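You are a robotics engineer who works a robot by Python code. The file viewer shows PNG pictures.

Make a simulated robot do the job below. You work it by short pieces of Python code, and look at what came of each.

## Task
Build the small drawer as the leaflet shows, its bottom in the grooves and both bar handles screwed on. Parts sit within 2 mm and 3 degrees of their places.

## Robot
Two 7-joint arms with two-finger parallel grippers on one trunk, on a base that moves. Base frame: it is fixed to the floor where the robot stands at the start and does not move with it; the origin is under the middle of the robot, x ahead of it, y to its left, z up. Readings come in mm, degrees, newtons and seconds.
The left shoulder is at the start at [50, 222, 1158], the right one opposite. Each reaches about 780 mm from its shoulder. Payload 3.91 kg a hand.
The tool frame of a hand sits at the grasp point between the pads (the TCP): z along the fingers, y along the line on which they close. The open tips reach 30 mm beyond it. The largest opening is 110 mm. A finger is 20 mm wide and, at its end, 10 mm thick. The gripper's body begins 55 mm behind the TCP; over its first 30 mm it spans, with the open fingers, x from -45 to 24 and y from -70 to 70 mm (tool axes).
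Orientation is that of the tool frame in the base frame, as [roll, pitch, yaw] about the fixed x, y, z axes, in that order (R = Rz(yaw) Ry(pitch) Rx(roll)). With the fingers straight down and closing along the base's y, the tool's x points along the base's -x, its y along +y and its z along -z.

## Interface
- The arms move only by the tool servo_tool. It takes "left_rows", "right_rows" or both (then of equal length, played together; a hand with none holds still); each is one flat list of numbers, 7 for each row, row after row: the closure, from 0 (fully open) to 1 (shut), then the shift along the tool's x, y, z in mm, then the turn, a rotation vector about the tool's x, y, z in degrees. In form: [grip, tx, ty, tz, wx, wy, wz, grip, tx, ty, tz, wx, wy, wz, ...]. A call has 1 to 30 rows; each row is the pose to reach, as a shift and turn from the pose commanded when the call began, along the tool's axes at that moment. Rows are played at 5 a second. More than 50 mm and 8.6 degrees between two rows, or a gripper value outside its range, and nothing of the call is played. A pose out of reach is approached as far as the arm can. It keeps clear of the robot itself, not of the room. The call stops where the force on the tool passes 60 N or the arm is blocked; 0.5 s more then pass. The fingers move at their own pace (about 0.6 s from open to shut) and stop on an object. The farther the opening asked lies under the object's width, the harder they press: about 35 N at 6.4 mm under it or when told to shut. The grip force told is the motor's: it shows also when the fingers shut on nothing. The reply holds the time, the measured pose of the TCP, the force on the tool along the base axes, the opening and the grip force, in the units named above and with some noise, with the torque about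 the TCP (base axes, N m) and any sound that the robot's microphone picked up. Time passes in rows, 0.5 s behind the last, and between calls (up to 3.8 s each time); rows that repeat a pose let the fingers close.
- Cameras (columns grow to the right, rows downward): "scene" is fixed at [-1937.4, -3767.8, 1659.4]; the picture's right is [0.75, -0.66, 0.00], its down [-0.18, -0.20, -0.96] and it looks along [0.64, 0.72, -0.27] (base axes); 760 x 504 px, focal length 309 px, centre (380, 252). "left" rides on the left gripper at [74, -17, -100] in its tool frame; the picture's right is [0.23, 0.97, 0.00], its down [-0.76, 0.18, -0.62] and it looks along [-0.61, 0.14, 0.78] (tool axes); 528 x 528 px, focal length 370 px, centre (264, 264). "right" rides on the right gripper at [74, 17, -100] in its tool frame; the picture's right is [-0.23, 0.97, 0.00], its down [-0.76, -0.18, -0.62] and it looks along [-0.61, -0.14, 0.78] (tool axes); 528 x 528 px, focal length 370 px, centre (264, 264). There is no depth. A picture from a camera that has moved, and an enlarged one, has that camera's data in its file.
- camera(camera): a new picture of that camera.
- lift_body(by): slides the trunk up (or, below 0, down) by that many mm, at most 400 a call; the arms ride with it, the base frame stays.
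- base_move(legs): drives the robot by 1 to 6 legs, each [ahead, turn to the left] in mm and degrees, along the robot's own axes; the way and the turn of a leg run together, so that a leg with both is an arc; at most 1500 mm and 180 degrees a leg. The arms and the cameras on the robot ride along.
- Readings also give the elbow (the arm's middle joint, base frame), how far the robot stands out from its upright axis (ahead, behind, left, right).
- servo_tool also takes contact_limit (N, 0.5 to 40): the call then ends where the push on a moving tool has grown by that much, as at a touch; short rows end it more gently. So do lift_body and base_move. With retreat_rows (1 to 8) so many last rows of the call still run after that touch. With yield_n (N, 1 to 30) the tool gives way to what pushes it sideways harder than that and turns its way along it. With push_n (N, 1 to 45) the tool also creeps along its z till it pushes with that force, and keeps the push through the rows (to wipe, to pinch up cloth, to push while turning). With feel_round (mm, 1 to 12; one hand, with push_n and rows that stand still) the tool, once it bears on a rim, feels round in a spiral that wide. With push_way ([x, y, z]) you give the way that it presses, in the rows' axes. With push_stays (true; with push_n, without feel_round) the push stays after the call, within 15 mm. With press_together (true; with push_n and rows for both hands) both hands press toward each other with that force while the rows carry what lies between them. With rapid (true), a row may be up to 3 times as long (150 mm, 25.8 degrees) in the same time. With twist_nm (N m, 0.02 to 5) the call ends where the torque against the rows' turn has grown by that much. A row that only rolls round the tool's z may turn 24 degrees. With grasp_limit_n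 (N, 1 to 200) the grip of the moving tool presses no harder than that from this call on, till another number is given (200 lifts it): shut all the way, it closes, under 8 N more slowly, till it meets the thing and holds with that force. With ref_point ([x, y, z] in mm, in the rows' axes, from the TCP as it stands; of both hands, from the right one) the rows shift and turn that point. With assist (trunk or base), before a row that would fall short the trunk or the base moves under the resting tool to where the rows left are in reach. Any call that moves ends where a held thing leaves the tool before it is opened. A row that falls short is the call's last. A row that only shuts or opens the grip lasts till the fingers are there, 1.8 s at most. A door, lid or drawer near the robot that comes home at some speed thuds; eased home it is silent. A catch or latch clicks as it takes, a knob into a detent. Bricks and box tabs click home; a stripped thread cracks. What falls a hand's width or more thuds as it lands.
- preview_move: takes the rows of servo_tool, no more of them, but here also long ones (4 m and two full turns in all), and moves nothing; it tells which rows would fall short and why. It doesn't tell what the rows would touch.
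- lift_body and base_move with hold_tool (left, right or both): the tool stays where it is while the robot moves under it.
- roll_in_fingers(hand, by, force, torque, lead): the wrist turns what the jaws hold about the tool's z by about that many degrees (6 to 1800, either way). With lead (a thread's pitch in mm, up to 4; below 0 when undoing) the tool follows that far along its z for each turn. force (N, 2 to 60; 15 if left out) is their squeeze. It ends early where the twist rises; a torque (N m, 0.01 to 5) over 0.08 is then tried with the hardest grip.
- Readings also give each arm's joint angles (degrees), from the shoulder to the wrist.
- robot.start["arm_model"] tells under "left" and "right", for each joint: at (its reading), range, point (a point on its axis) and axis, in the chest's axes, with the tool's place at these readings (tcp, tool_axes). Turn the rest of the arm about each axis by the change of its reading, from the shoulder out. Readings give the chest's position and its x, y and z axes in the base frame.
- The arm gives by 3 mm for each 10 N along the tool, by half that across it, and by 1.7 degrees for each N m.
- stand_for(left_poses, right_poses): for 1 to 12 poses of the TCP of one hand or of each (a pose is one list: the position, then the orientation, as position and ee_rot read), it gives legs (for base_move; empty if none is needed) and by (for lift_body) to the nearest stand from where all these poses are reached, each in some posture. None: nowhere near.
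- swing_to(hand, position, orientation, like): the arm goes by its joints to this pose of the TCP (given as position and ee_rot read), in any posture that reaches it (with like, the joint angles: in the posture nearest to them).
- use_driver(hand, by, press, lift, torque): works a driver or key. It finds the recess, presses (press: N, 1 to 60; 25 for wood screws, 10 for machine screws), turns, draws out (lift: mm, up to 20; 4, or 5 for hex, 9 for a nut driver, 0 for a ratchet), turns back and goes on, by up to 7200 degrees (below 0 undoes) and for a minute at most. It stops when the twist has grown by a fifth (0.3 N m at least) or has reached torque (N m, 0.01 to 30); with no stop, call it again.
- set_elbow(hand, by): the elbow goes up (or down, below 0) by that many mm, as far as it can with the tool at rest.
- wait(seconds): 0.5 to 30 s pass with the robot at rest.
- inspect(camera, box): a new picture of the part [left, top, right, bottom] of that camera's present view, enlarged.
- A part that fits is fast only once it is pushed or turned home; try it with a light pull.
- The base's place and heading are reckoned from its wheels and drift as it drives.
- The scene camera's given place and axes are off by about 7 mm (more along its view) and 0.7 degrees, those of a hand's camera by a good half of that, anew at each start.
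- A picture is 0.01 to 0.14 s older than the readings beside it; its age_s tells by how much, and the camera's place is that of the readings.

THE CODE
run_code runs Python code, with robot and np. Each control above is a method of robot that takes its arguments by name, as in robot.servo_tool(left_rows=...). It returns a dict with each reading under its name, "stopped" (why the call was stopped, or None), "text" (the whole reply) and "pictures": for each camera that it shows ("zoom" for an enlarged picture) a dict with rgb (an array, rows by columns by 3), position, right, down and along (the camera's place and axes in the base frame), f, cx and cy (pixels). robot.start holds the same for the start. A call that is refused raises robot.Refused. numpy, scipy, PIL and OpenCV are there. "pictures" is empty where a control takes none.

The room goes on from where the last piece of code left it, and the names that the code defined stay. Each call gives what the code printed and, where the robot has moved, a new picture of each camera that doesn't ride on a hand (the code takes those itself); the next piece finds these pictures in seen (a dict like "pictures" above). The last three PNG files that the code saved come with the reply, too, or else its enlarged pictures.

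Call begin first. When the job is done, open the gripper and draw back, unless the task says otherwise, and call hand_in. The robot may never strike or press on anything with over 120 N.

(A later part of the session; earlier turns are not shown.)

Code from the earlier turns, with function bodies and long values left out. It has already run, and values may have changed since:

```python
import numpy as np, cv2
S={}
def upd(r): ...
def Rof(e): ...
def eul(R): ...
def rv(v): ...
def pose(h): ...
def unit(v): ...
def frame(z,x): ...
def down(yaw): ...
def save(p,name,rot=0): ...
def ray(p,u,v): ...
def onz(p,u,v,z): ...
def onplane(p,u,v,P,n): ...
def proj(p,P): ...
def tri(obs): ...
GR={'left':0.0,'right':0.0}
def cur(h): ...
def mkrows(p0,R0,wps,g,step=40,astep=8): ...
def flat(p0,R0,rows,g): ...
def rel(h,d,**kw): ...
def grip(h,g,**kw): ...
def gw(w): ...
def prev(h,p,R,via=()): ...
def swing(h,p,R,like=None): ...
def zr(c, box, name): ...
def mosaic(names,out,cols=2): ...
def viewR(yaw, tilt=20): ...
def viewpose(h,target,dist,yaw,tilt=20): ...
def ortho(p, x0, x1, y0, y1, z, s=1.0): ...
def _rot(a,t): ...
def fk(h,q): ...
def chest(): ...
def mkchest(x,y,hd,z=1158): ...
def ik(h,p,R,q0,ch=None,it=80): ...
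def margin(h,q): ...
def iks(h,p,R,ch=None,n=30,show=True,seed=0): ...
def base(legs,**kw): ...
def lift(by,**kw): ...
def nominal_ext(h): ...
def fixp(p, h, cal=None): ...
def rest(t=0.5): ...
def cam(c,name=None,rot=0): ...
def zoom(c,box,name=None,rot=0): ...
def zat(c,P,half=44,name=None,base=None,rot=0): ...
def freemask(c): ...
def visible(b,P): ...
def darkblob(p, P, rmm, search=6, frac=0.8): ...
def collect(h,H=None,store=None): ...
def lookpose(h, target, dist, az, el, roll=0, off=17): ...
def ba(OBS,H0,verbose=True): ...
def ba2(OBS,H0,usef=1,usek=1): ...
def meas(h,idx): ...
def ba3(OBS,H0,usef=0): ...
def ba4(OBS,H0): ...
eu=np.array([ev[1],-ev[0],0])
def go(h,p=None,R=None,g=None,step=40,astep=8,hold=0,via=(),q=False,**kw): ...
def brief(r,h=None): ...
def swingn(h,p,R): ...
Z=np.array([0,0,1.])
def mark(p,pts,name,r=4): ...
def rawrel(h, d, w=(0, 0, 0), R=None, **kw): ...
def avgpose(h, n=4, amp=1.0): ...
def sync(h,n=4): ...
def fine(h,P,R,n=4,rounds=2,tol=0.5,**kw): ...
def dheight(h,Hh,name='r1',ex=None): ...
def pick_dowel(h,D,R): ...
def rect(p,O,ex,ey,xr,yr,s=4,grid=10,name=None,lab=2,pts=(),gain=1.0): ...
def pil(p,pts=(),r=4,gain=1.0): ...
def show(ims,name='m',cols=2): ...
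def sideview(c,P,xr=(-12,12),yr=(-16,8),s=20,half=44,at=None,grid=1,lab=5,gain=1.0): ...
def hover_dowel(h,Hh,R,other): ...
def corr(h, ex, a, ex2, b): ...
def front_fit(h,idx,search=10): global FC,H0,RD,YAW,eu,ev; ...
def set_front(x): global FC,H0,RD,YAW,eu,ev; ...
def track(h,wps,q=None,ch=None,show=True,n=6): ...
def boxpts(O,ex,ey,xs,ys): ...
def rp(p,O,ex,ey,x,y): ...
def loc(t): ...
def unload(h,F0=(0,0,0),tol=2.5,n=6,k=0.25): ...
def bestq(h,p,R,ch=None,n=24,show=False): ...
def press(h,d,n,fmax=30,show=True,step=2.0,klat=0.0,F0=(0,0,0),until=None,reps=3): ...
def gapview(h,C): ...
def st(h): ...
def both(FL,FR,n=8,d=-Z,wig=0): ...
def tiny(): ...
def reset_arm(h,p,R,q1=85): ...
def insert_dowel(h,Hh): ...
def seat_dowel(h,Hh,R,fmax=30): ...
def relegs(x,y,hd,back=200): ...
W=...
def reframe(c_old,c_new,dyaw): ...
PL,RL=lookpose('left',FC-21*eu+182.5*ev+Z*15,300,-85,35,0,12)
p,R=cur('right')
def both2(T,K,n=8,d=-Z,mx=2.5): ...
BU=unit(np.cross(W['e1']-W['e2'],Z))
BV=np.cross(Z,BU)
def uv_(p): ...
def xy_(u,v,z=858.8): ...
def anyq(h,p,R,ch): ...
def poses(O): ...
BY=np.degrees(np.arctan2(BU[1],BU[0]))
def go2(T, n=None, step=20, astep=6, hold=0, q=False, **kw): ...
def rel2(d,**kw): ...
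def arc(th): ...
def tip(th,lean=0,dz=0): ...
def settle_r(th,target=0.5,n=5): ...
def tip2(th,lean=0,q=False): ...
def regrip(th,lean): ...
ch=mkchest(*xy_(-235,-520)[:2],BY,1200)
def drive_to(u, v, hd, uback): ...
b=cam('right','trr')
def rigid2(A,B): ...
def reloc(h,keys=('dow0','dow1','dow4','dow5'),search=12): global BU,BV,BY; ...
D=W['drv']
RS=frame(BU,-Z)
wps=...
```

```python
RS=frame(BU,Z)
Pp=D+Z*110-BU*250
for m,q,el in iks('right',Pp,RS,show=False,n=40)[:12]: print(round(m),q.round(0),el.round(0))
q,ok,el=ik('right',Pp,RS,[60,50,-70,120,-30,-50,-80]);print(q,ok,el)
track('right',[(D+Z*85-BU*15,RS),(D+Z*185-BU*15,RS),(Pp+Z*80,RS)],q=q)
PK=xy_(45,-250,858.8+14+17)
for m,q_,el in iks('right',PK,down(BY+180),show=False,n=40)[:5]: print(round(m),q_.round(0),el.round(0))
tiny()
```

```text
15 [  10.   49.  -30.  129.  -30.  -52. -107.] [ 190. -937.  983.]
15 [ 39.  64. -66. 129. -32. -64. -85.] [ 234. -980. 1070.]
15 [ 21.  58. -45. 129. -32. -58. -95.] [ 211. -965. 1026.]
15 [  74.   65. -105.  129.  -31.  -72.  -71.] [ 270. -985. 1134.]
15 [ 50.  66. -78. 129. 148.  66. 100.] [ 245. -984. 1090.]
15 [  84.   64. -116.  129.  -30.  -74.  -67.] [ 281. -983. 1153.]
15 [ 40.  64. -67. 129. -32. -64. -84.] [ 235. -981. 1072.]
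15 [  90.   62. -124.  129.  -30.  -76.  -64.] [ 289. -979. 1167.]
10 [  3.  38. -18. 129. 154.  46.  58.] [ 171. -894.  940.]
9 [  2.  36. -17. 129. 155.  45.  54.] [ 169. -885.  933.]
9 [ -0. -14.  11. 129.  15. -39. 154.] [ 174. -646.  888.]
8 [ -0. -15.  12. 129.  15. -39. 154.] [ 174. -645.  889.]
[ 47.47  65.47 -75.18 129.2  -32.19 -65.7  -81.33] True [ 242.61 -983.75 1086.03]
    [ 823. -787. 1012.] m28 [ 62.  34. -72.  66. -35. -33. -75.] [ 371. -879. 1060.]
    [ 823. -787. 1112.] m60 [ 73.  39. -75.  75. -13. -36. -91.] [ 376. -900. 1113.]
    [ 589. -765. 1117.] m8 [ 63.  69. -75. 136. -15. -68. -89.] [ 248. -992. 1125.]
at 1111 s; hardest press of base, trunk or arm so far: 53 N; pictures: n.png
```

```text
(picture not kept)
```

```python
go('right',[500,-800,1090],down(BY),q=True)
swing('right',Pp+Z*30,RS,like=q)
go('right',Pp+BU*40+Z*10,RS,q=True);rest();b=cam('right');z1=zat('right',D+Z*60,110)
i1=rect(z1,D,-BV,-Z,(-50,50),(-140,20),5,5)
R2=rv([0,0,28])@RS
go('right',D+Z*120-R2[:,2]*210,R2,q=True);rest();z2=zat('right',D+Z*60,110);ex2=-R2@np.array([0,-1,0])
ex2=unit(np.cross(D-z2['position'],Z));i2=rect(z2,D,ex2,-Z,(-50,50),(-140,20),5,5)
print(S['right_joint angles'],ex2,uv_(z1['position'])-uv_(D))
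show([i1,i2,b],cols=3)
```

```text
code108:3: UserWarning: Gimbal lock detected. Setting third angle to zero since it is not possible to uniquely determine all angles.
  swing('right',Pp+Z*30,RS,like=q)
R [589.1, -763.9, 1066.9] [111.7, -89.9, 62.8] F [0.4, -0.4, 0.5] T [-0.01, -0.01, -0.01] w 110.1 g 0.1
  q [51.9, 67.1, -73.3, 132.3, -25.0, -66.0, -85.5]
[47.1, 77.8, -65.1, 99.0, -119.7, -16.6, 17.7] [ 0.43 -0.9   0.  ] [-314.33  -17.66]
at 1119 s; hardest press of base, trunk or arm so far: 53 N; pictures: scene, m.png
```

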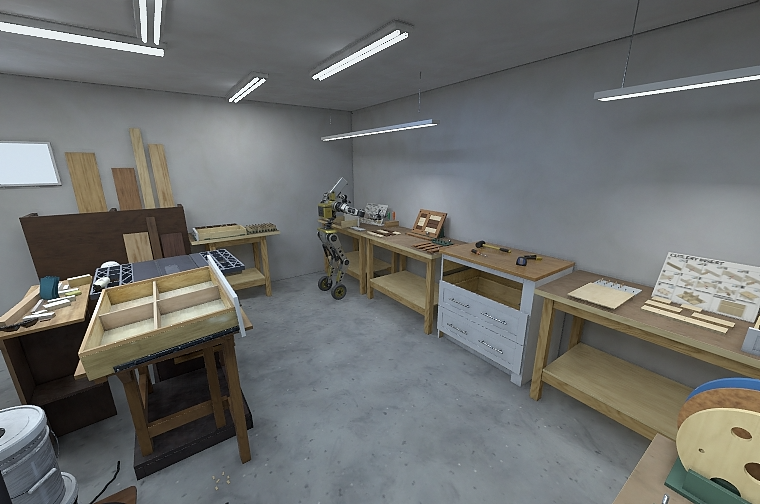

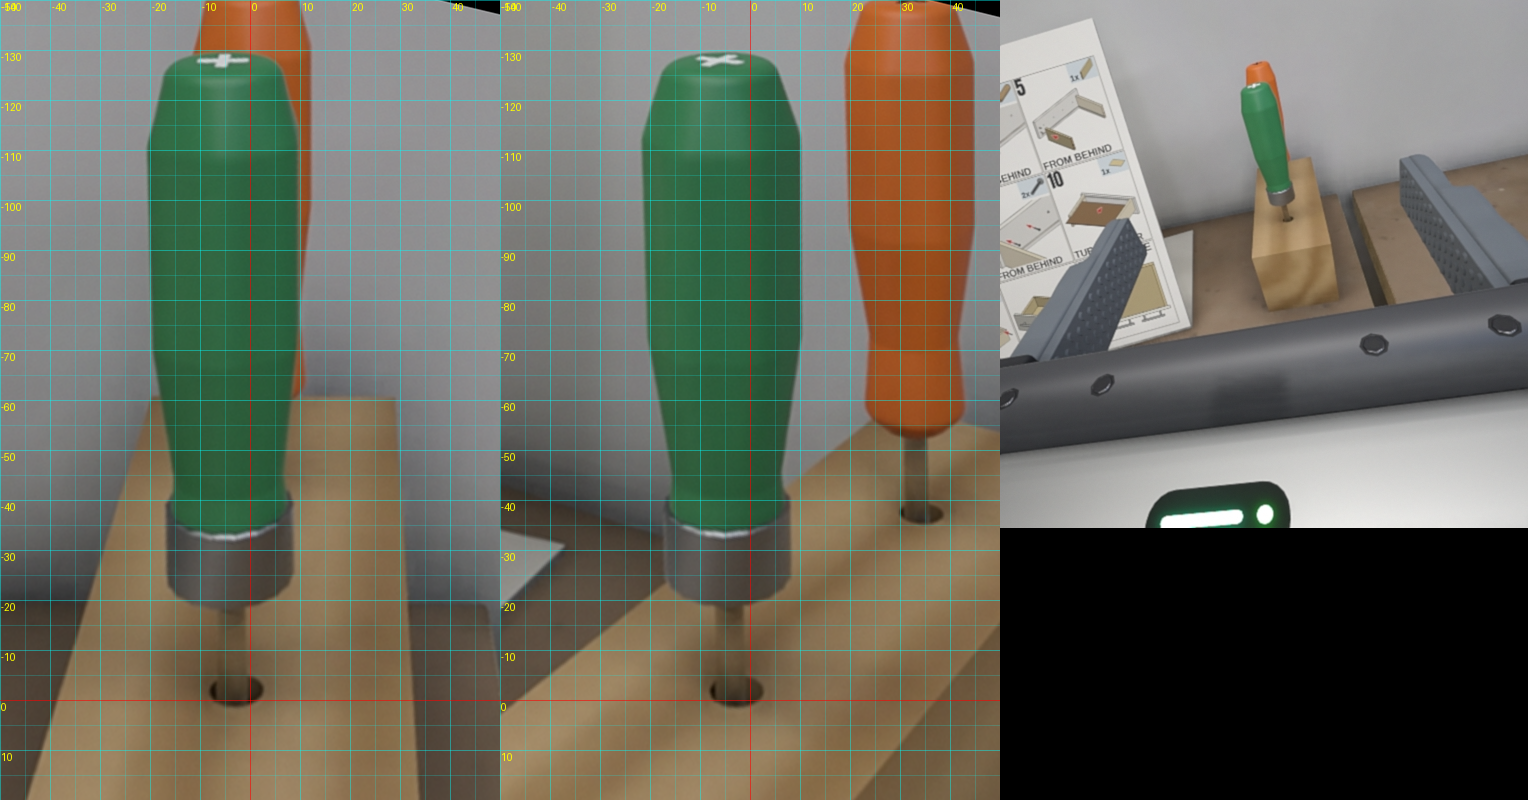

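```python
W['drv']=D+BV*2.8-BU*0.8+Z*1.5; DG=D+BV*5.3-BU*2.5+Z*88
go('right',Pp+BU*40+Z*10,RS,q=True);print(S['right_joint angles'])
RU=frame(BU,-Z)
Pq=DG-BU*130
track('right',[(Pq,RS@rv([0,0,90])),(Pq,RU),(DG-BU*19,RU),(DG-BU*19+Z*95,RU)])
go('right',Pq,RU,via=[(Pq,RS@rv([0,0,90]))],g=gw(55),q=True);print(S['right_joint angles'])
fine('right',DG-BU*70,RU,n=3,rounds=1)
r=go('right',DG-BU*19,RU,step=10,contact_limit=4)
r=grip('right',1.0,hold=3)
P,R=lookpose('left',W['drv']+Z*20,420,-40,20,0,10);print(P);track('left',[(P,R)])
show([cam('right')])
```

```text
[42.5, 60.4, -62.5, 122.1, -27.2, -58.6, -88.2]
    [ 706. -771. 1015.] m25 [ 29.  39. -38. 101. -29. -40. -16.] [ 271. -898.  976.]
    [ 706. -771. 1015.] m38 [ 18.  15. -10. 101. -14. -30.  30.] [ 252. -794.  908.]
    [ 817. -781. 1015.] m33 [ 38.  10. -11.  69. -16. -17.  30.] [ 345. -775.  959.]
    [ 817. -781. 1110.] m37 [ 46.  16. -17.  77.  -5. -32.  28.] [ 367. -803.  992.]
[17.5, 13.7, -8.7, 101.0, -12.6, -29.3, 26.9]
fine right last err [-0.37 -0.42  0.1 ] 0.13 deg
R [817.8, -780.1, 1017.1] [92.7, 90.0, 87.2] F [-0.5, 0.1, -0.3] T [0.0, -0.01, 0.01] w 54.8 g 0.0
R [817.7, -780.6, 1017.1] [41.1, 89.6, 35.5] F [-0.7, -0.5, -0.8] T [-0.06, -0.04, 0.01] w 26.8 g 35.5
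[ 589.64 -600.04 1001.91]
    [ 590. -600. 1002.] m-1 [   2.  -23.  -20.  109. -164.   45.  -34.] [ 200. -395.  908.]
at 1134 s; hardest press of base, trunk or arm so far: 53 N; pictures: scene, m.png
```

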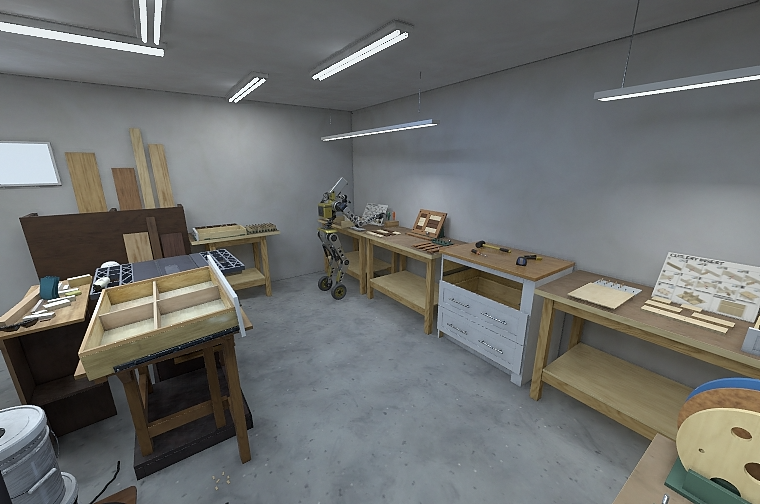

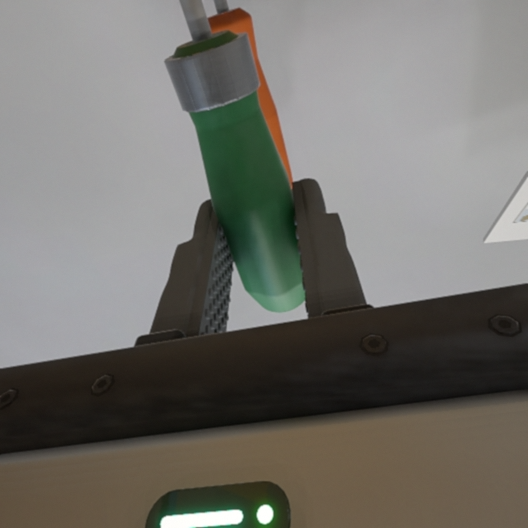

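```python
DGpose=cur('right')
r=rel('right',[0,0,30],step=5,contact_limit=8,hold=2)
r=rel('right',[0,0,70],step=10,contact_limit=8,hold=2)
z=zoom('scene',[370,195,410,235]);show([z]);print(S['right_elbow'],S['right_joint angles'])
```

```text
R [817.4, -781.2, 1045.4] [53.0, 89.7, 47.7] F [-0.1, 0.2, -0.9] T [0.0, 0.03, -0.01] w 26.8 g 35.0
R [817.4, -781.6, 1114.4] [50.8, 89.7, 45.5] F [-0.5, 1.2, -1.1] T [0.03, 0.0, -0.03] w 26.6 g 35.2
[369.5, -794.9, 992.9] [46.4, 14.7, -15.5, 76.6, -4.6, -31.6, 25.5]
at 1140 s; hardest press of base, trunk or arm so far: 53 N; pictures: scene, m.png
```

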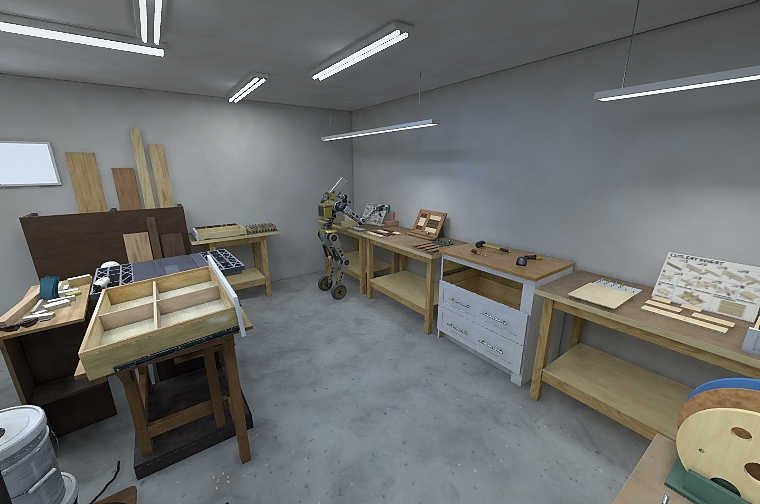

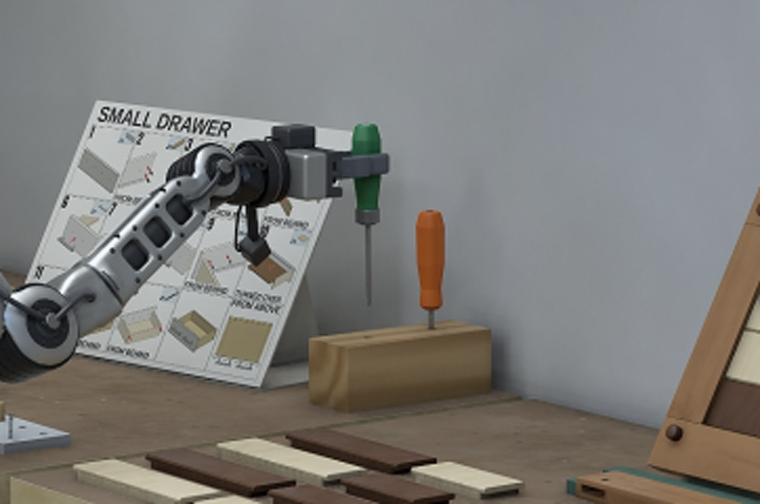

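```python
go('right',[640,-780,1160],RU,q=True);print(S['right_joint angles'])
def swingpath(h,q1,pt=(0,0,0),n=6):
    q0=np.array(S[h+'_joint angles']);c,C=chest()
    for s in np.linspace(0,1,n):
        p,R,pts,_=fk(h,q0+(q1-q0)*s);print('   tcp',(C@p+c).round(0),'pt',(C@(p+R@np.array(pt))+c).round(0),'el',(C@pts[3]+c).round(0))
Pd=np.array([520,-780,1120.])
q,ok,el=ik('right',Pd,down(BY),[100,55,-90,105,-80,95,35]);print(q,ok)
swingpath('right',q,(150,0,19));tiny()
```

```text
[25.7, 25.0, -7.8, 125.4, 1.7, -59.3, 25.3]
[108.03  56.53 -87.92 102.61 -76.25 104.36  50.02] True
   tcp [ 640. -780. 1158.] pt [ 660. -781. 1009.] el [ 279. -845.  942.]
   tcp [ 622. -676. 1308.] pt [ 731. -709. 1209.] el [ 329. -873.  998.]
   tcp [ 551. -558. 1336.] pt [ 699. -581. 1317.] el [ 356. -898. 1064.]
   tcp [ 511. -515. 1245.] pt [ 660. -500. 1268.] el [ 360. -921. 1130.]
   tcp [ 523. -602. 1141.] pt [ 671. -573. 1149.] el [ 343. -942. 1189.]
   tcp [ 520. -780. 1120.] pt [ 669. -794. 1101.] el [ 308. -961. 1234.]
at 1141 s; hardest press of base, trunk or arm so far: 53 N; pictures: scene, n.png
```

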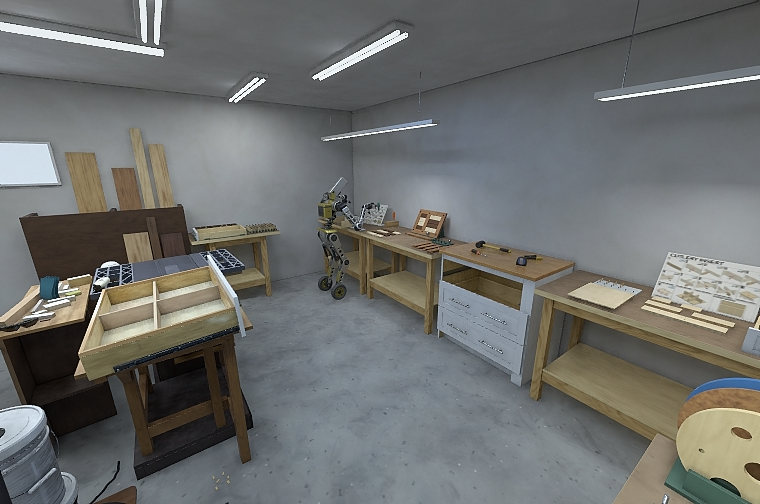

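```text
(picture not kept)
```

```python
go('left',[480,-130,1080],down(-20),q=True)
try: swing('right',Pd,down(BY),like=q)
except robot.Refused as e: print(e)
tiny()
```

```text
it found no way there; nothing moved
at 1142 s; hardest press of base, trunk or arm so far: 53 N; pictures: scene, n.png
```

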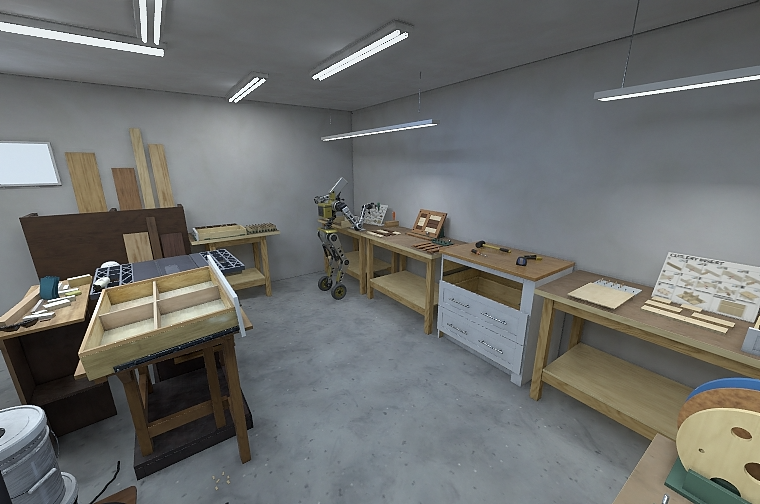

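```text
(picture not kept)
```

```python
def fkw(h,q):
    c,C=chest();p,R,_,_=fk(h,q);return C@p+c,C@R
def swingq(h,q):
    p,R=fkw(h,q);return swing(h,p,R,like=q)
qm=np.array([55,62,-50,102,-45,15,30.])
swingpath('right',qm,(150,0,19))
q0=S['right_joint angles'];S['right_joint angles']=list(qm);swingpath('right',q,(150,0,19));S['right_joint angles']=q0
tiny()
```

```text
tcp [ 640. -780. 1159.] pt [ 660. -781. 1009.] el [ 279. -845.  942.]
   tcp [ 656. -763. 1208.] pt [ 710. -804. 1073.] el [ 291. -878.  971.]
   tcp [ 662. -738. 1238.] pt [ 743. -811. 1133.] el [ 296. -907. 1002.]
   tcp [ 664. -714. 1240.] pt [ 763. -809. 1175.] el [ 295. -934. 1036.]
   tcp [ 666. -705. 1211.] pt [ 774. -808. 1188.] el [ 285. -958. 1069.]
   tcp [ 665. -726. 1160.] pt [ 780. -824. 1168.] el [ 268. -977. 1100.]
   tcp [ 665. -726. 1160.] pt [ 780. -824. 1168.] el [ 268. -977. 1100.]
   tcp [ 632. -678. 1150.] pt [ 769. -738. 1169.] el [ 285. -975. 1121.]
   tcp [ 597. -662. 1128.] pt [ 745. -688. 1147.] el [ 299. -972. 1146.]
   tcp [ 567. -678. 1108.] pt [ 718. -683. 1115.] el [ 307. -968. 1174.]
   tcp [ 543. -721. 1102.] pt [ 694. -722. 1094.] el [ 311. -965. 1203.]
   tcp [ 520. -780. 1120.] pt [ 669. -795. 1101.] el [ 308. -961. 1234.]
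at 1142 s; hardest press of base, trunk or arm so far: 53 N; pictures: n.png
```

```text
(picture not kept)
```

```python
swingq('right',qm);swing('right',Pd,down(BY),like=q)
go('right',[500,-620,1030],down(BY),q=True)
p,R=pose('right');Cd=p+R[:,0]*55+R[:,2]*19
P,RL=lookpose('left',Cd,360,-90,12,0,14);print(P);ok,_=track('left',[(P,RL)])
if ok:
    go('left',P,RL,q=True);rest();p,R=pose('right');b=cam('left');z=zat('left',Cd,120);zt=zat('left',p+R[:,0]*140+R[:,2]*19,44)
    show([rect(z,p,-R[:,0],R[:,2],(-165,55),(-20,50),5,5),zt,b],cols=1)
```

```text
Traceback (most recent call last):
  File "code114", line 2, in <module>
    swingq('right',qm);swing('right',Pd,down(BY),like=q)
    ~~~~~~^^^^^^^^^^^^
  File "code113", line 5, in swingq
    p,R=fkw(h,q);return swing(h,p,R,like=q)
                        ~~~~~^^^^^^^^^^^^^^
Refused: it found no way there; nothing moved
at 1142 s; hardest press of base, trunk or arm so far: 53 N; pictures: scene
```

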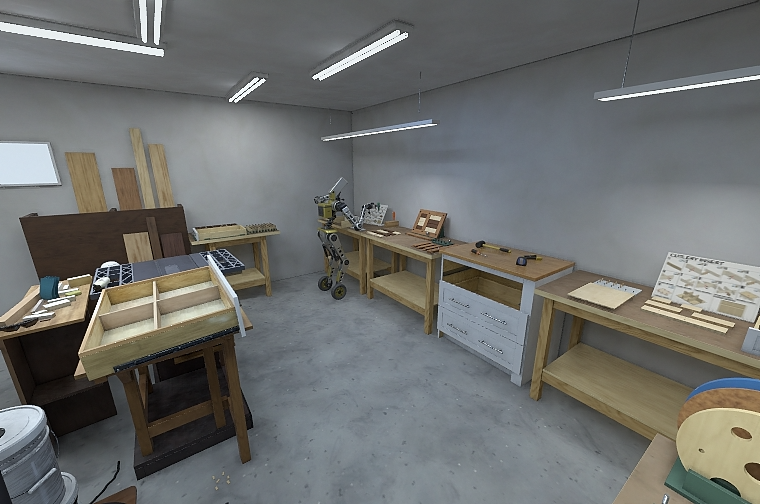

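```python
def jpath(h,qs,n=8):
    q0=np.array(S[h+'_joint angles']);out=[]
    for q1 in qs:
        for s in np.linspace(0,1,n+1)[1:]: out.append(fkw(h,q0+(np.array(q1)-q0)*s))
        q0=np.array(q1)
    return out
wps=jpath('right',[qm,q],6)
r=prev('right',*wps[-1],via=wps[:-1])
if 'short' not in r['text']:
    go('right',*wps[-1],via=wps[:-1],step=30,astep=6);print(S['right_joint angles'])
tiny()
```

```text
every row is in reach
R [520.5, -779.8, 1119.6] [-179.8, 0.0, -5.6] F [-0.1, -0.8, -1.3] T [-0.03, 0.06, 0.03] w 26.6 g 34.7
[123.2, 55.3, -107.7, 102.1, -69.7, 96.0, 47.2]
at 1151 s; hardest press of base, trunk or arm so far: 53 N; pictures: scene, n.png
```

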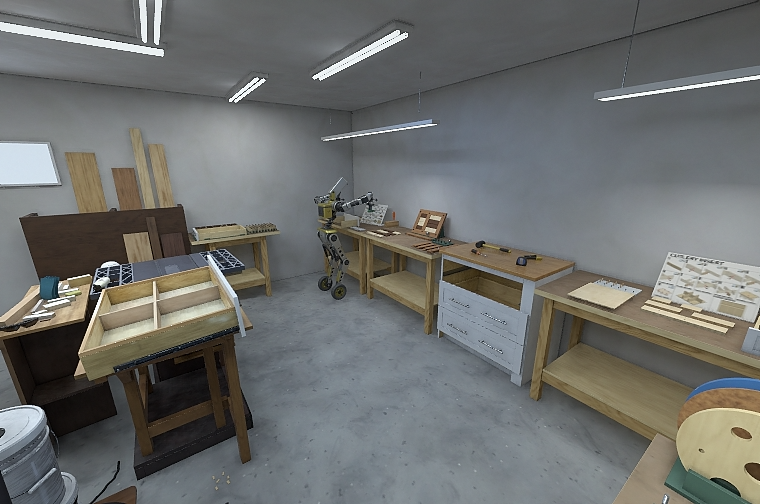

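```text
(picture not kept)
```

```python
go('right',[500,-620,1050],down(BY),q=True)
p,R=pose('right');Cd=p+R[:,0]*55+R[:,2]*19
P,RL=lookpose('left',Cd,360,-90,18,0,14);print(P);ok,_=track('left',[(P,RL)])
if ok:
    go('left',P,RL,q=True);rest();p,R=pose('right');b=cam('left');z=zat('left',Cd,120);zt=zat('left',p+R[:,0]*140+R[:,2]*19,44)
    show([rect(z,p,-R[:,0],R[:,2],(-165,55),(-20,50),5,5)],'m1');show([zt,b])
```

```text
[ 539.14 -377.54 1060.95]
    [ 539. -378. 1061.] m22 [  83.   67. -101.  106.    2.   47. -108.] [ 326.  -12. 1157.]
at 1156 s; hardest press of base, trunk or arm so far: 53 N; pictures: scene, m1.png, m.png
```

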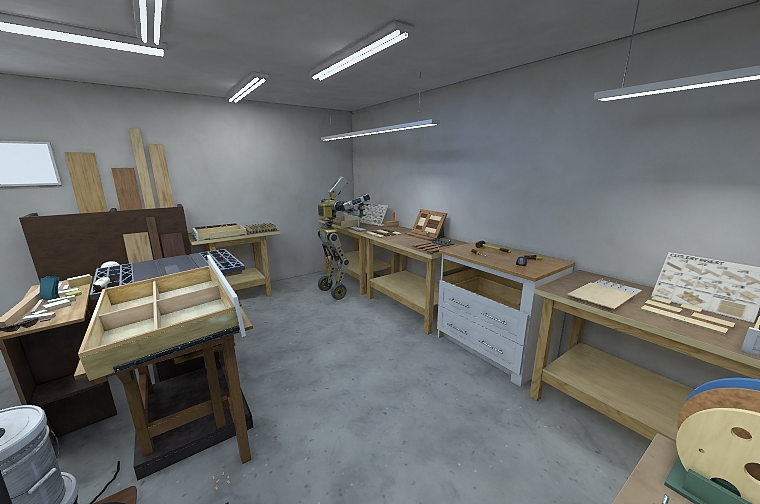

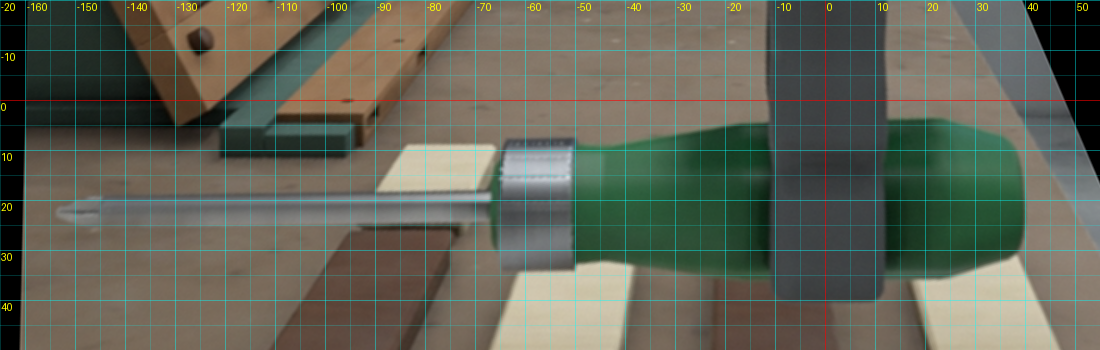

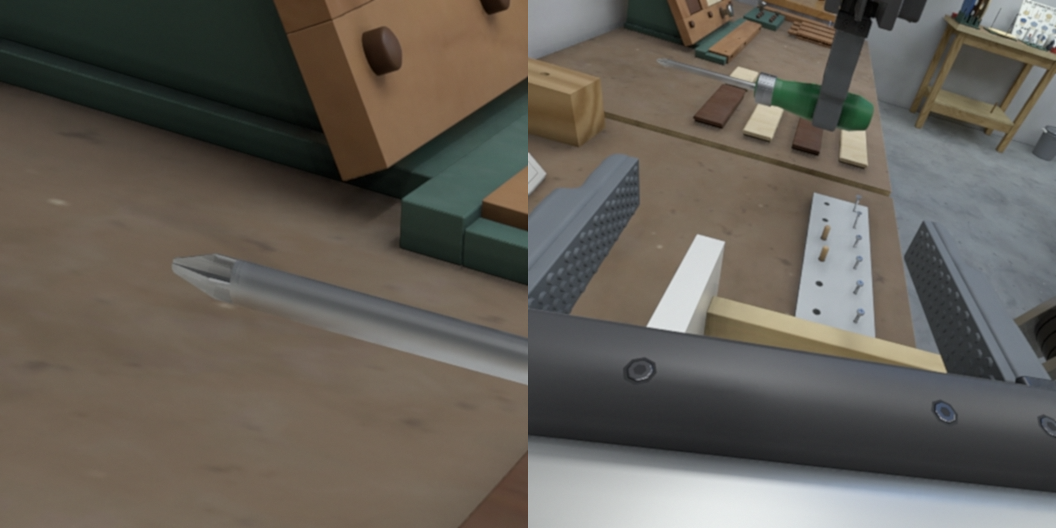

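```python
def poses(O,vs,vc):
    a,l=BU,BV;P=[]
    for v in vs:
        P.append(('drv%d'%v,'right',O+l*v-a*200,frame(a,Z)))
        P.append(('ins%d'%v,'right',O+l*v-a*30+Z*18,frame(a-Z,a+Z)))
    P.append(('hold','left',O+l*vc+a*50+Z*25,frame(-Z,-l)))
    P.append(('pickS','right',W['scr4']-a*18+Z*12,frame(a-Z,-a-Z)))
    P.append(('pickS2','right',W['scr4']+a*18+Z*12,frame(-a-Z,a-Z)))
    P.append(('park','right',xy_(31,-270,893),down(BY)))
    P.append(('regr','right',xy_(-8,-270,875),frame(a,Z)))
    P.append(('pickH','left',W['h1']+Z*26,down(BY+180)))
    return P
O=W['O']
for u,v,hd,z in [(-300,-150,-30,1200),(-300,-200,-20,1200),(-320,-180,-25,1180),(-280,-130,-40,1200),(-330,-130,-20,1200)]:
    b=xy_(u,v);ch=mkchest(b[0],b[1],hd+BY,z)
    print((u,v,hd,z));
    for n,h,p,R in poses(O,(-140,-44),-92):
        m,q_,el=anyq(h,p,R,ch); print('    ',n,int(m),None if q_ is None else q_.round(0),None if el is None else el.round(0))
tiny()
```

```text
(-300, -150, -30, 1200)
     drv-140 24 [ 28.  45. -87. 120. -69. -52. -75.] [ -17. -558. 1002.]
     ins-140 21 [  84.   18. -106.   96. -143.   49.   73.] [ 198. -565. 1166.]
     drv-44 26 [  38.   27. -107.  118.  -63.  -73.  -82.] [  76. -529.  982.]
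     ins-44 20 [  86.    4. -109.   94. -144.   57.   84.] [ 251. -509. 1171.]
     hold 35 [  89.   16. -102.   58.  -84.   79.  -19.] [ 542.  -91. 1192.]
     pickS 23 [  47.   54.  -69.  108. -140.   43. -148.] [  -6. -607. 1074.]
     pickS2 -1 None None
     park 24 [  87.    2. -109.   95.  -95.   71.   64.] [ 257. -501. 1176.]
     regr 33 [ -21.   11.  -46.  107. -115.  -17.  -73.] [ -91. -315.  920.]
     pickH 40 [  85.   69. -106.   90.  -92.   69. -128.] [ 526.  173. 1183.]
(-300, -200, -20, 1200)
     drv-140 20 [ 27.  43. -95. 124. -70. -70. -79.] [  54. -615.  995.]
     ins-140 38 [  65.   26.  -85.  105.   26.  -68. -114.] [ 221. -608. 1084.]
     drv-44 26 [  34.   23. -108.  117.  -64.  -86.  -86.] [ 140. -553.  964.]
     ins-44 32 [  68.   10.  -91.   99.   25.  -75. -104.] [ 278. -545. 1091.]
     hold 31 [  89.    9. -102.   54.  -84.   80.  -25.] [ 513. -101. 1189.]
     pickS 22 [  7.  45. -25. 122.  29. -60.  23.] [  -7. -603.  988.]
     pickS2 2 [  76.  -13.  117.   14. -132. -113.  160.] [ 320. -477. 1122.]
     park 27 [  87.    4. -110.   99.  -96.   71.   77.] [ 310. -529. 1179.]
     regr 37 [  22.   21. -100.  106.  -74.  -78.  -82.] [  96. -523.  934.]
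     pickH 34 [  84.   58. -104.   81.  -90.   71. -137.] [ 493.  147. 1177.]
(-320, -180, -25, 1180)
     drv-140 20 [  41.   42. -101.  124.  -61.  -67.  -77.] [  42. -607. 1000.]
     ins-140 23 [  88.   19. -107.   97. -140.   53.   77.] [ 215. -584. 1163.]
     drv-44 25 [  41.   22. -107.  119.  -58.  -81.  -86.] [ 114. -546.  964.]
     ins-44 24 [  89.    3. -109.   93. -140.   60.   86.] [ 264. -519. 1169.]
     hold 33 [  90.   12. -101.   51.  -83.   82.  -27.] [ 506. -102. 1178.]
     pickS 29 [ 20.  40. -31. 114.  34. -63.  17.] [  -6. -580.  967.]
     pickS2 -1 None None
     park 24 [  89.    1. -107.   93.  -92.   73.   67.] [ 269. -511. 1168.]
     regr 35 [  30.   21. -103.  109.  -67.  -75.  -82.] [  79. -518.  930.]
     pickH 35 [  86.   62. -103.   81.  -89.   73. -136.] [ 493.  152. 1165.]
(-280, -130, -40, 1200)
     drv-140 27 [ -15.   17.  -32.  117. -134.    7.  -39.] [ -99. -316.  918.]
     ins-140 25 [  84.   11. -106.   91. -138.   45.   65.] [ 176. -535. 1162.]
     drv-44 26 [ 28.  29. -95. 117. -67. -53. -86.] [  -6. -477.  960.]
     ins-44 20 [  85.   -3. -109.   91. -142.   53.   78.] [ 226. -488. 1169.]
     hold 37 [  91.   31. -103.   74.  -86.   78.   -8.] [ 596.  -81. 1199.]
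     pickS 43 [ 33.  35. -45. 100.  45. -55.   3.] [ -12. -518.  996.]
     pickS2 -1 None None
     park 21 [  76.   -2.  -98.   92. -105.   83.   56.] [ 218. -485. 1124.]
     regr 36 [ 11.  26. -83. 107. -83. -42. -80.] [ -44. -419.  929.]
     pickH 37 [  87.   85. -110.  103.  -95.   68. -122.] [ 553.  187. 1191.]
(-330, -130, -20, 1200)
     drv-140 23 [ 13.  51. -69. 121. -71. -49. -73.] [ -26. -547. 1005.]
     ins-140 21 [  85.   31. -107.   98. -143.   49.   73.] [ 199. -563. 1171.]
     drv-44 24 [  39.   35. -104.  119.  -62.  -77.  -78.] [  94. -532.  998.]
     ins-44 21 [  92.   14. -116.   97. -142.   53.   91.] [ 262. -500. 1203.]
     hold -1 None None
     pickS 24 [  42.   65.  -65.  109. -139.   38. -144.] [  -1. -607. 1100.]
     pickS2 -1 None None
     park 37 [  87.   14. -109.   98.  -95.   71.   65.] [ 260. -501. 1180.]
     regr 34 [ 21.  32. -90. 109. -74. -66. -77.] [  43. -493.  954.]
     pickH 36 [  83.   44. -102.   69.  -89.   72. -136.] [ 496.  154. 1168.]
at 1156 s; hardest press of base, trunk or arm so far: 53 N; pictures: n.png
```

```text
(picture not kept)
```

```python
go('left',[490,-230,1110],down(-40),q=True);print(S['left_joint angles'])
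go('right',[480,-680,1090],down(BY),q=True)
lift(25)
legs=drive_to(-300,-200,-20,-400);print(legs)
assert legs[1][1]<0
base(legs);print(uv_(S['robot x, y, heading']));tiny()
```

```text
[132.8, 65.5, -115.7, 118.1, -68.9, 94.4, 13.1]
L [490.0, -231.1, 1134.0] [-180.0, -0.1, -39.9] F [0.0, -0.3, -0.5] T [0.0, -0.02, 0.04] w 109.3 g 0.1
R [479.4, -680.8, 1112.9] [-179.6, 0.0, -5.6] F [-0.6, -0.1, -1.2] T [-0.01, 0.03, 0.02] w 26.6 g 35.1
chest [113.2, -488.6, 1206.7] [-450.0, 32.0]
[[-148.2, 0.0], [0.0, -92.2], [-351.6, 0.0], [0.0, 70.0], [106.4, 0.0]]
L [526.0, -41.3, 1134.6] [-179.9, -0.3, -58.0] F [-0.5, 0.4, 0.3] T [0.02, 0.0, 0.01] w 109.3 g 0.0
R [376.6, -465.5, 1113.2] [-179.9, -0.1, -23.7] F [0.1, -0.2, -0.8] T [0.02, 0.03, 0.02] w 26.6 g 35.2
base [90.2, -166.8, -21.5] [89.7, -170.0, 1206.8] [476.0, 293.0, 554.0, 491.0]
[-303.48 -190.39]
at 1172 s; hardest press of base, trunk or arm so far: 53 N; pictures: scene, n.png
```

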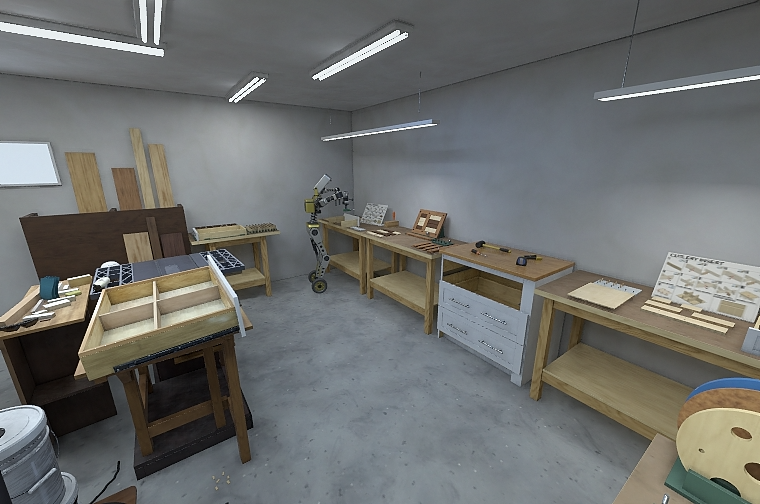

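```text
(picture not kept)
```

```python
base([[0,-6]])
go('left',[600,-150,1150],down(-60),q=True);print(S['left_elbow'],S['stands out'])
go('right',[440,-560,1100],down(BY+30),q=True)
try: reloc('right')
except Exception as e: print(e)
b=cam('right');show([pil(b,[W[k] for k in W if k[:3] in('scr','dow')]),cam('left')])
```

```text
L [537.3, -87.0, 1134.2] [-179.8, -0.2, -64.1] F [-0.2, -0.2, 0.5] T [0.0, 0.02, -0.02] w 109.3 g 0.0
R [344.3, -495.1, 1115.0] [-179.7, -0.2, -29.7] F [-0.5, 0.4, -0.9] T [-0.02, 0.0, -0.01] w 26.6 g 35.1
base [90.4, -165.5, -27.6] [90.2, -170.3, 1206.8] [476.0, 293.0, 554.0, 491.0]
[490.0, 116.5, 1323.5] [541.0, 293.0, 508.0, 491.0]
reloc 4 [8.82 4.61] 0.16 deg res 0.88
at 1177 s; hardest press of base, trunk or arm so far: 53 N; pictures: scene, m.png
```

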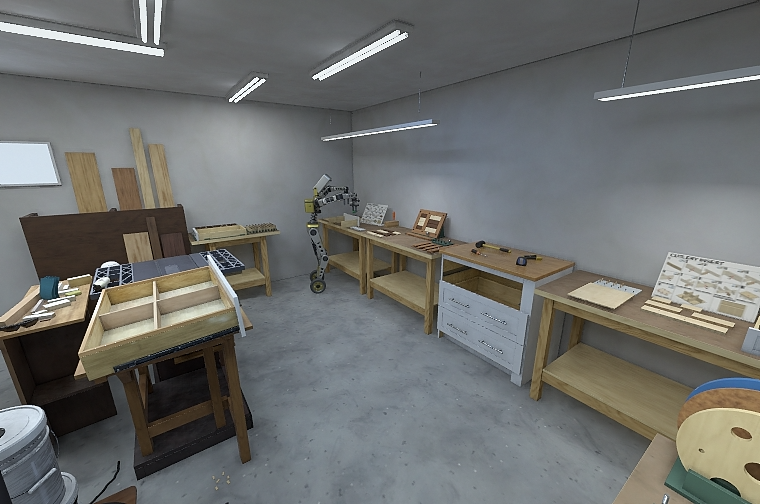

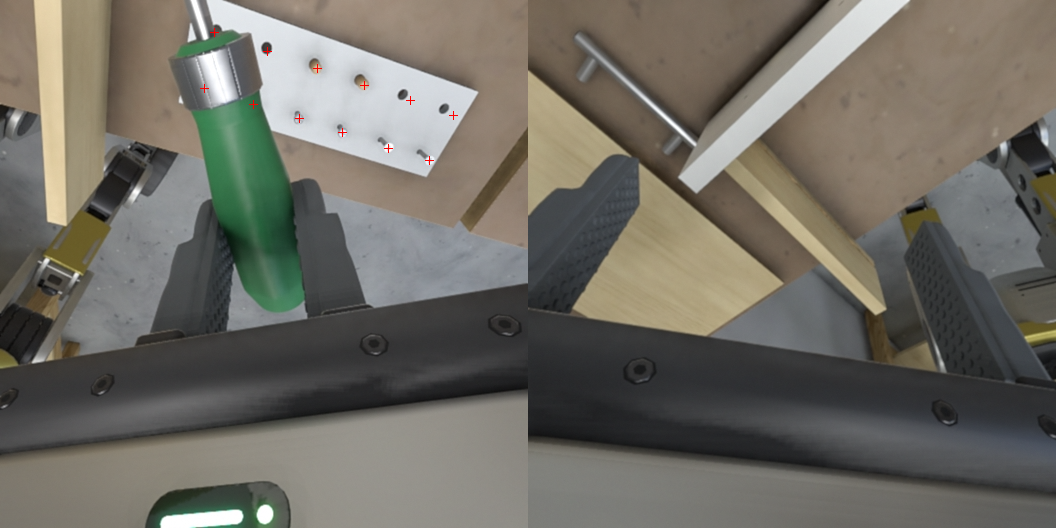

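```python
c=cam('left')
print([uv_(onz(c,*uv,983.8)) for uv in [(152,179),(168,192)]],uv_(onz(b,48,222,948.8)),uv_(onz(b,66,226,948.8)),'edge',uv_(onz(b,528,247,858.8)),uv_(onz(b,110,125,858.8)),uv_(onz(c,400,192,858.8)))
PK=xy_(27,-290,858.8+15.3+19.5)
ok,_=track('right',[(xy_(10,-300,1060),down(BY)),(PK+Z*25,down(BY)),(PK,down(BY))])
go('right',PK+Z*25,down(BY),via=[(xy_(10,-300,1070),down(BY))],q=True,step=25)
fine('right',PK+Z*15,down(BY),n=3,rounds=1)
P,R=lookpose('left',xy_(140,-290,875),330,-60,70,0,14);track('left',[(P,R)]);print(uv_(P),P)
show([cam('right')])
```

```text
[array([214.42, -32.61]), array([199.2 , -33.14])] [ -50.22 -413.61] [ -50.11 -427.28] edge [  -0.63 -896.2 ] [   4.57 -431.52] [  -3.8 -163.9]
    [ 400. -301. 1060.] m28 [ 112.   10. -103.  107.  -72.   76.   70.] [ 262. -547. 1313.]
    [ 418. -293.  919.] m25 [  97.    2. -116.   99.  -87.   64.   72.] [ 297. -522. 1235.]
    [ 418. -293.  894.] m24 [  94.    1. -118.   97.  -89.   62.   72.] [ 300. -518. 1220.]
fine right last err [-0.35 -0.34 -0.5 ] 0.18 deg
    [ 456. -209. 1061.] m-1 [ 122.   57. -120.  144. -112.   55.   61.] [ 485.  146. 1291.]
[  57.75 -203.29] [ 456.26 -209.46 1060.81]
at 1185 s; hardest press of base, trunk or arm so far: 53 N; pictures: scene, m.png
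```

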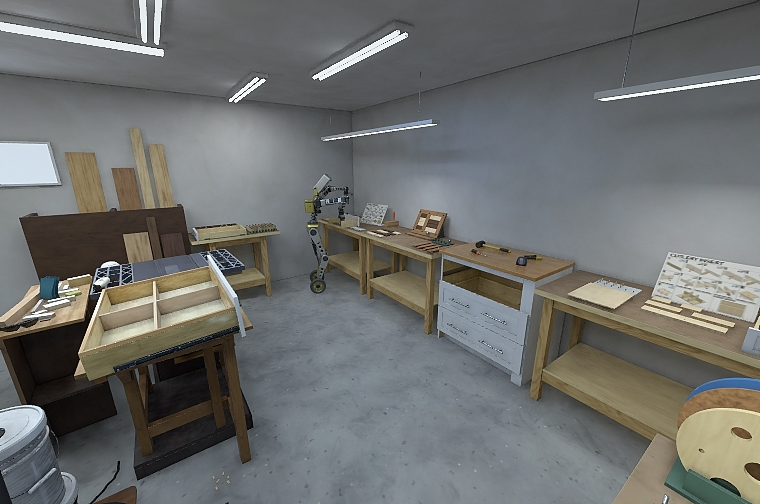

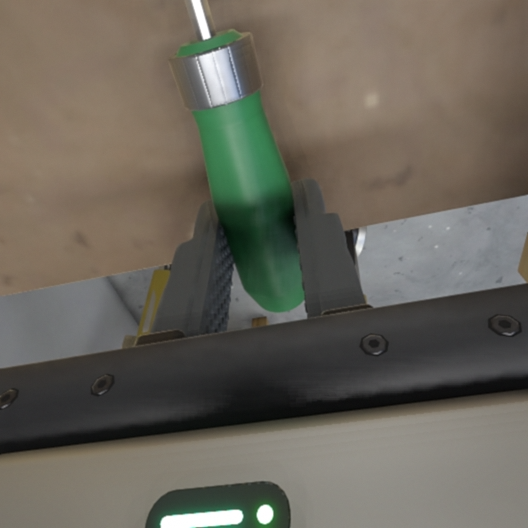

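```python
r=go('right',PK-Z*5,down(BY),step=2,contact_limit=2.5)
rel('right',[0,0,-0.8],q=True);brief(rest(0.6),'right')
grip('right',gw(34),q=True);rest(1.0);a=cam('right')
grip('right',gw(46),q=True);rest(2.0);b=cam('right')
rel('right',[0,0,45],q=True,step=10);rest(2.0);c=cam('right')
show([a,b,c],cols=3)
```

```text
R [418.8, -293.1, 893.2] [-179.9, 0.0, -5.2] F [0.6, 0.4, 0.9] T [-0.02, 0.01, -0.02] w 26.5 g 34.7
   >> stopped in row 9 (right hand): the force on the tool changed by as much as was asked; the commanded pose now lies on the row's line, as far along as the tool got
R [417.6, -293.6, 892.4] [180.0, 0.1, -5.2] F [-0.6, 0.1, 3.1] T [-0.05, 0.01, -0.01] w 26.5 g 34.9
at 1196 s; hardest press of base, trunk or arm so far: 53 N; pictures: scene, m.png
```

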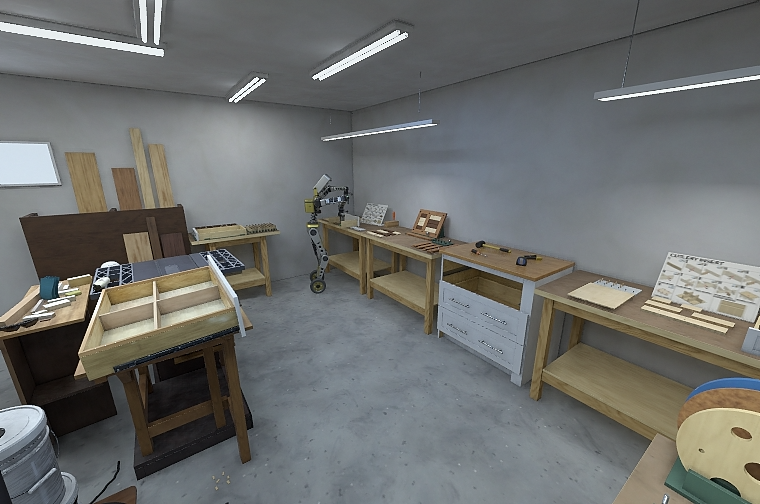

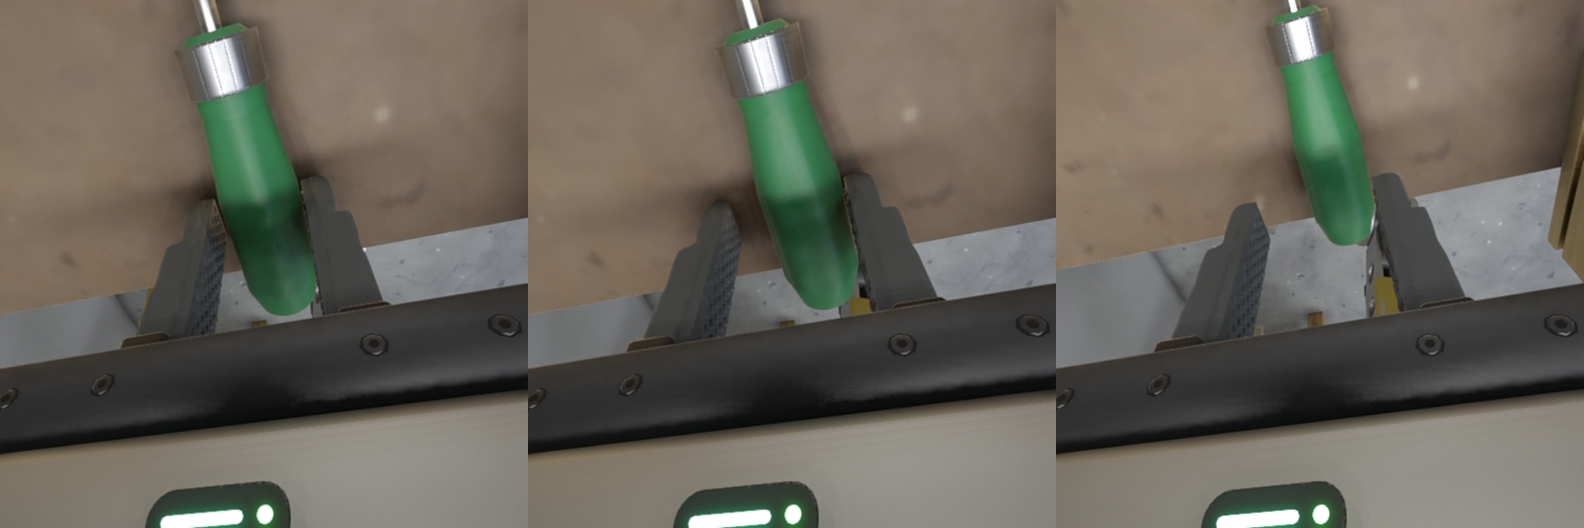

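```python
rest(5);d=cam('right');print('change',np.abs(d['rgb'].astype(float)-c['rgb']).mean())
i0=rect(d,xy_(40,-290,874),-BV,-BU,(-40,40),(-60,70),4,5)
go('right',[440,-580,1080],down(BY),via=[(xy_(10,-300,1070),down(BY))],q=True,g=0)
reloc('right')
H1=W['h1'];RHp=down(BY-180)
wps=[([640,-120,1120],down(-120)),(H1+Z*160,RHp),(H1+Z*26,RHp)];track('left',wps)
go('left',H1+Z*190,RHp,via=wps[:1],q=True,g=gw(30));rest();print(S['left_elbow'],S['left_joint angles'])
b=cam('left');z=zat('left',H1,120)
show([i0,rect(z,H1,-BV,-BU,(-50,30),(-85,85),5,5),b],cols=3)
```

```text
change 6.196575126262626
reloc 3 [-1.18  1.63] 0.36 deg res 0.08
    [ 640 -120 1120] m23 [ 120.   54. -112.   92.  -73.   92.  -57.] [ 493.  128. 1296.]
    [ 691.  -35. 1025.] m25 [ 108.   63. -114.   86.  -81.   83. -137.] [ 484.  165. 1247.]
    [691. -35. 891.] m28 [  92.   59. -119.   80.  -84.   64. -138.] [ 500.  143. 1205.]
[483.5, 165.0, 1251.8] [110.3, 63.0, -111.7, 84.8, -80.5, 87.4, -137.6]
at 1209 s; hardest press of base, trunk or arm so far: 53 N; pictures: scene, m.png
```

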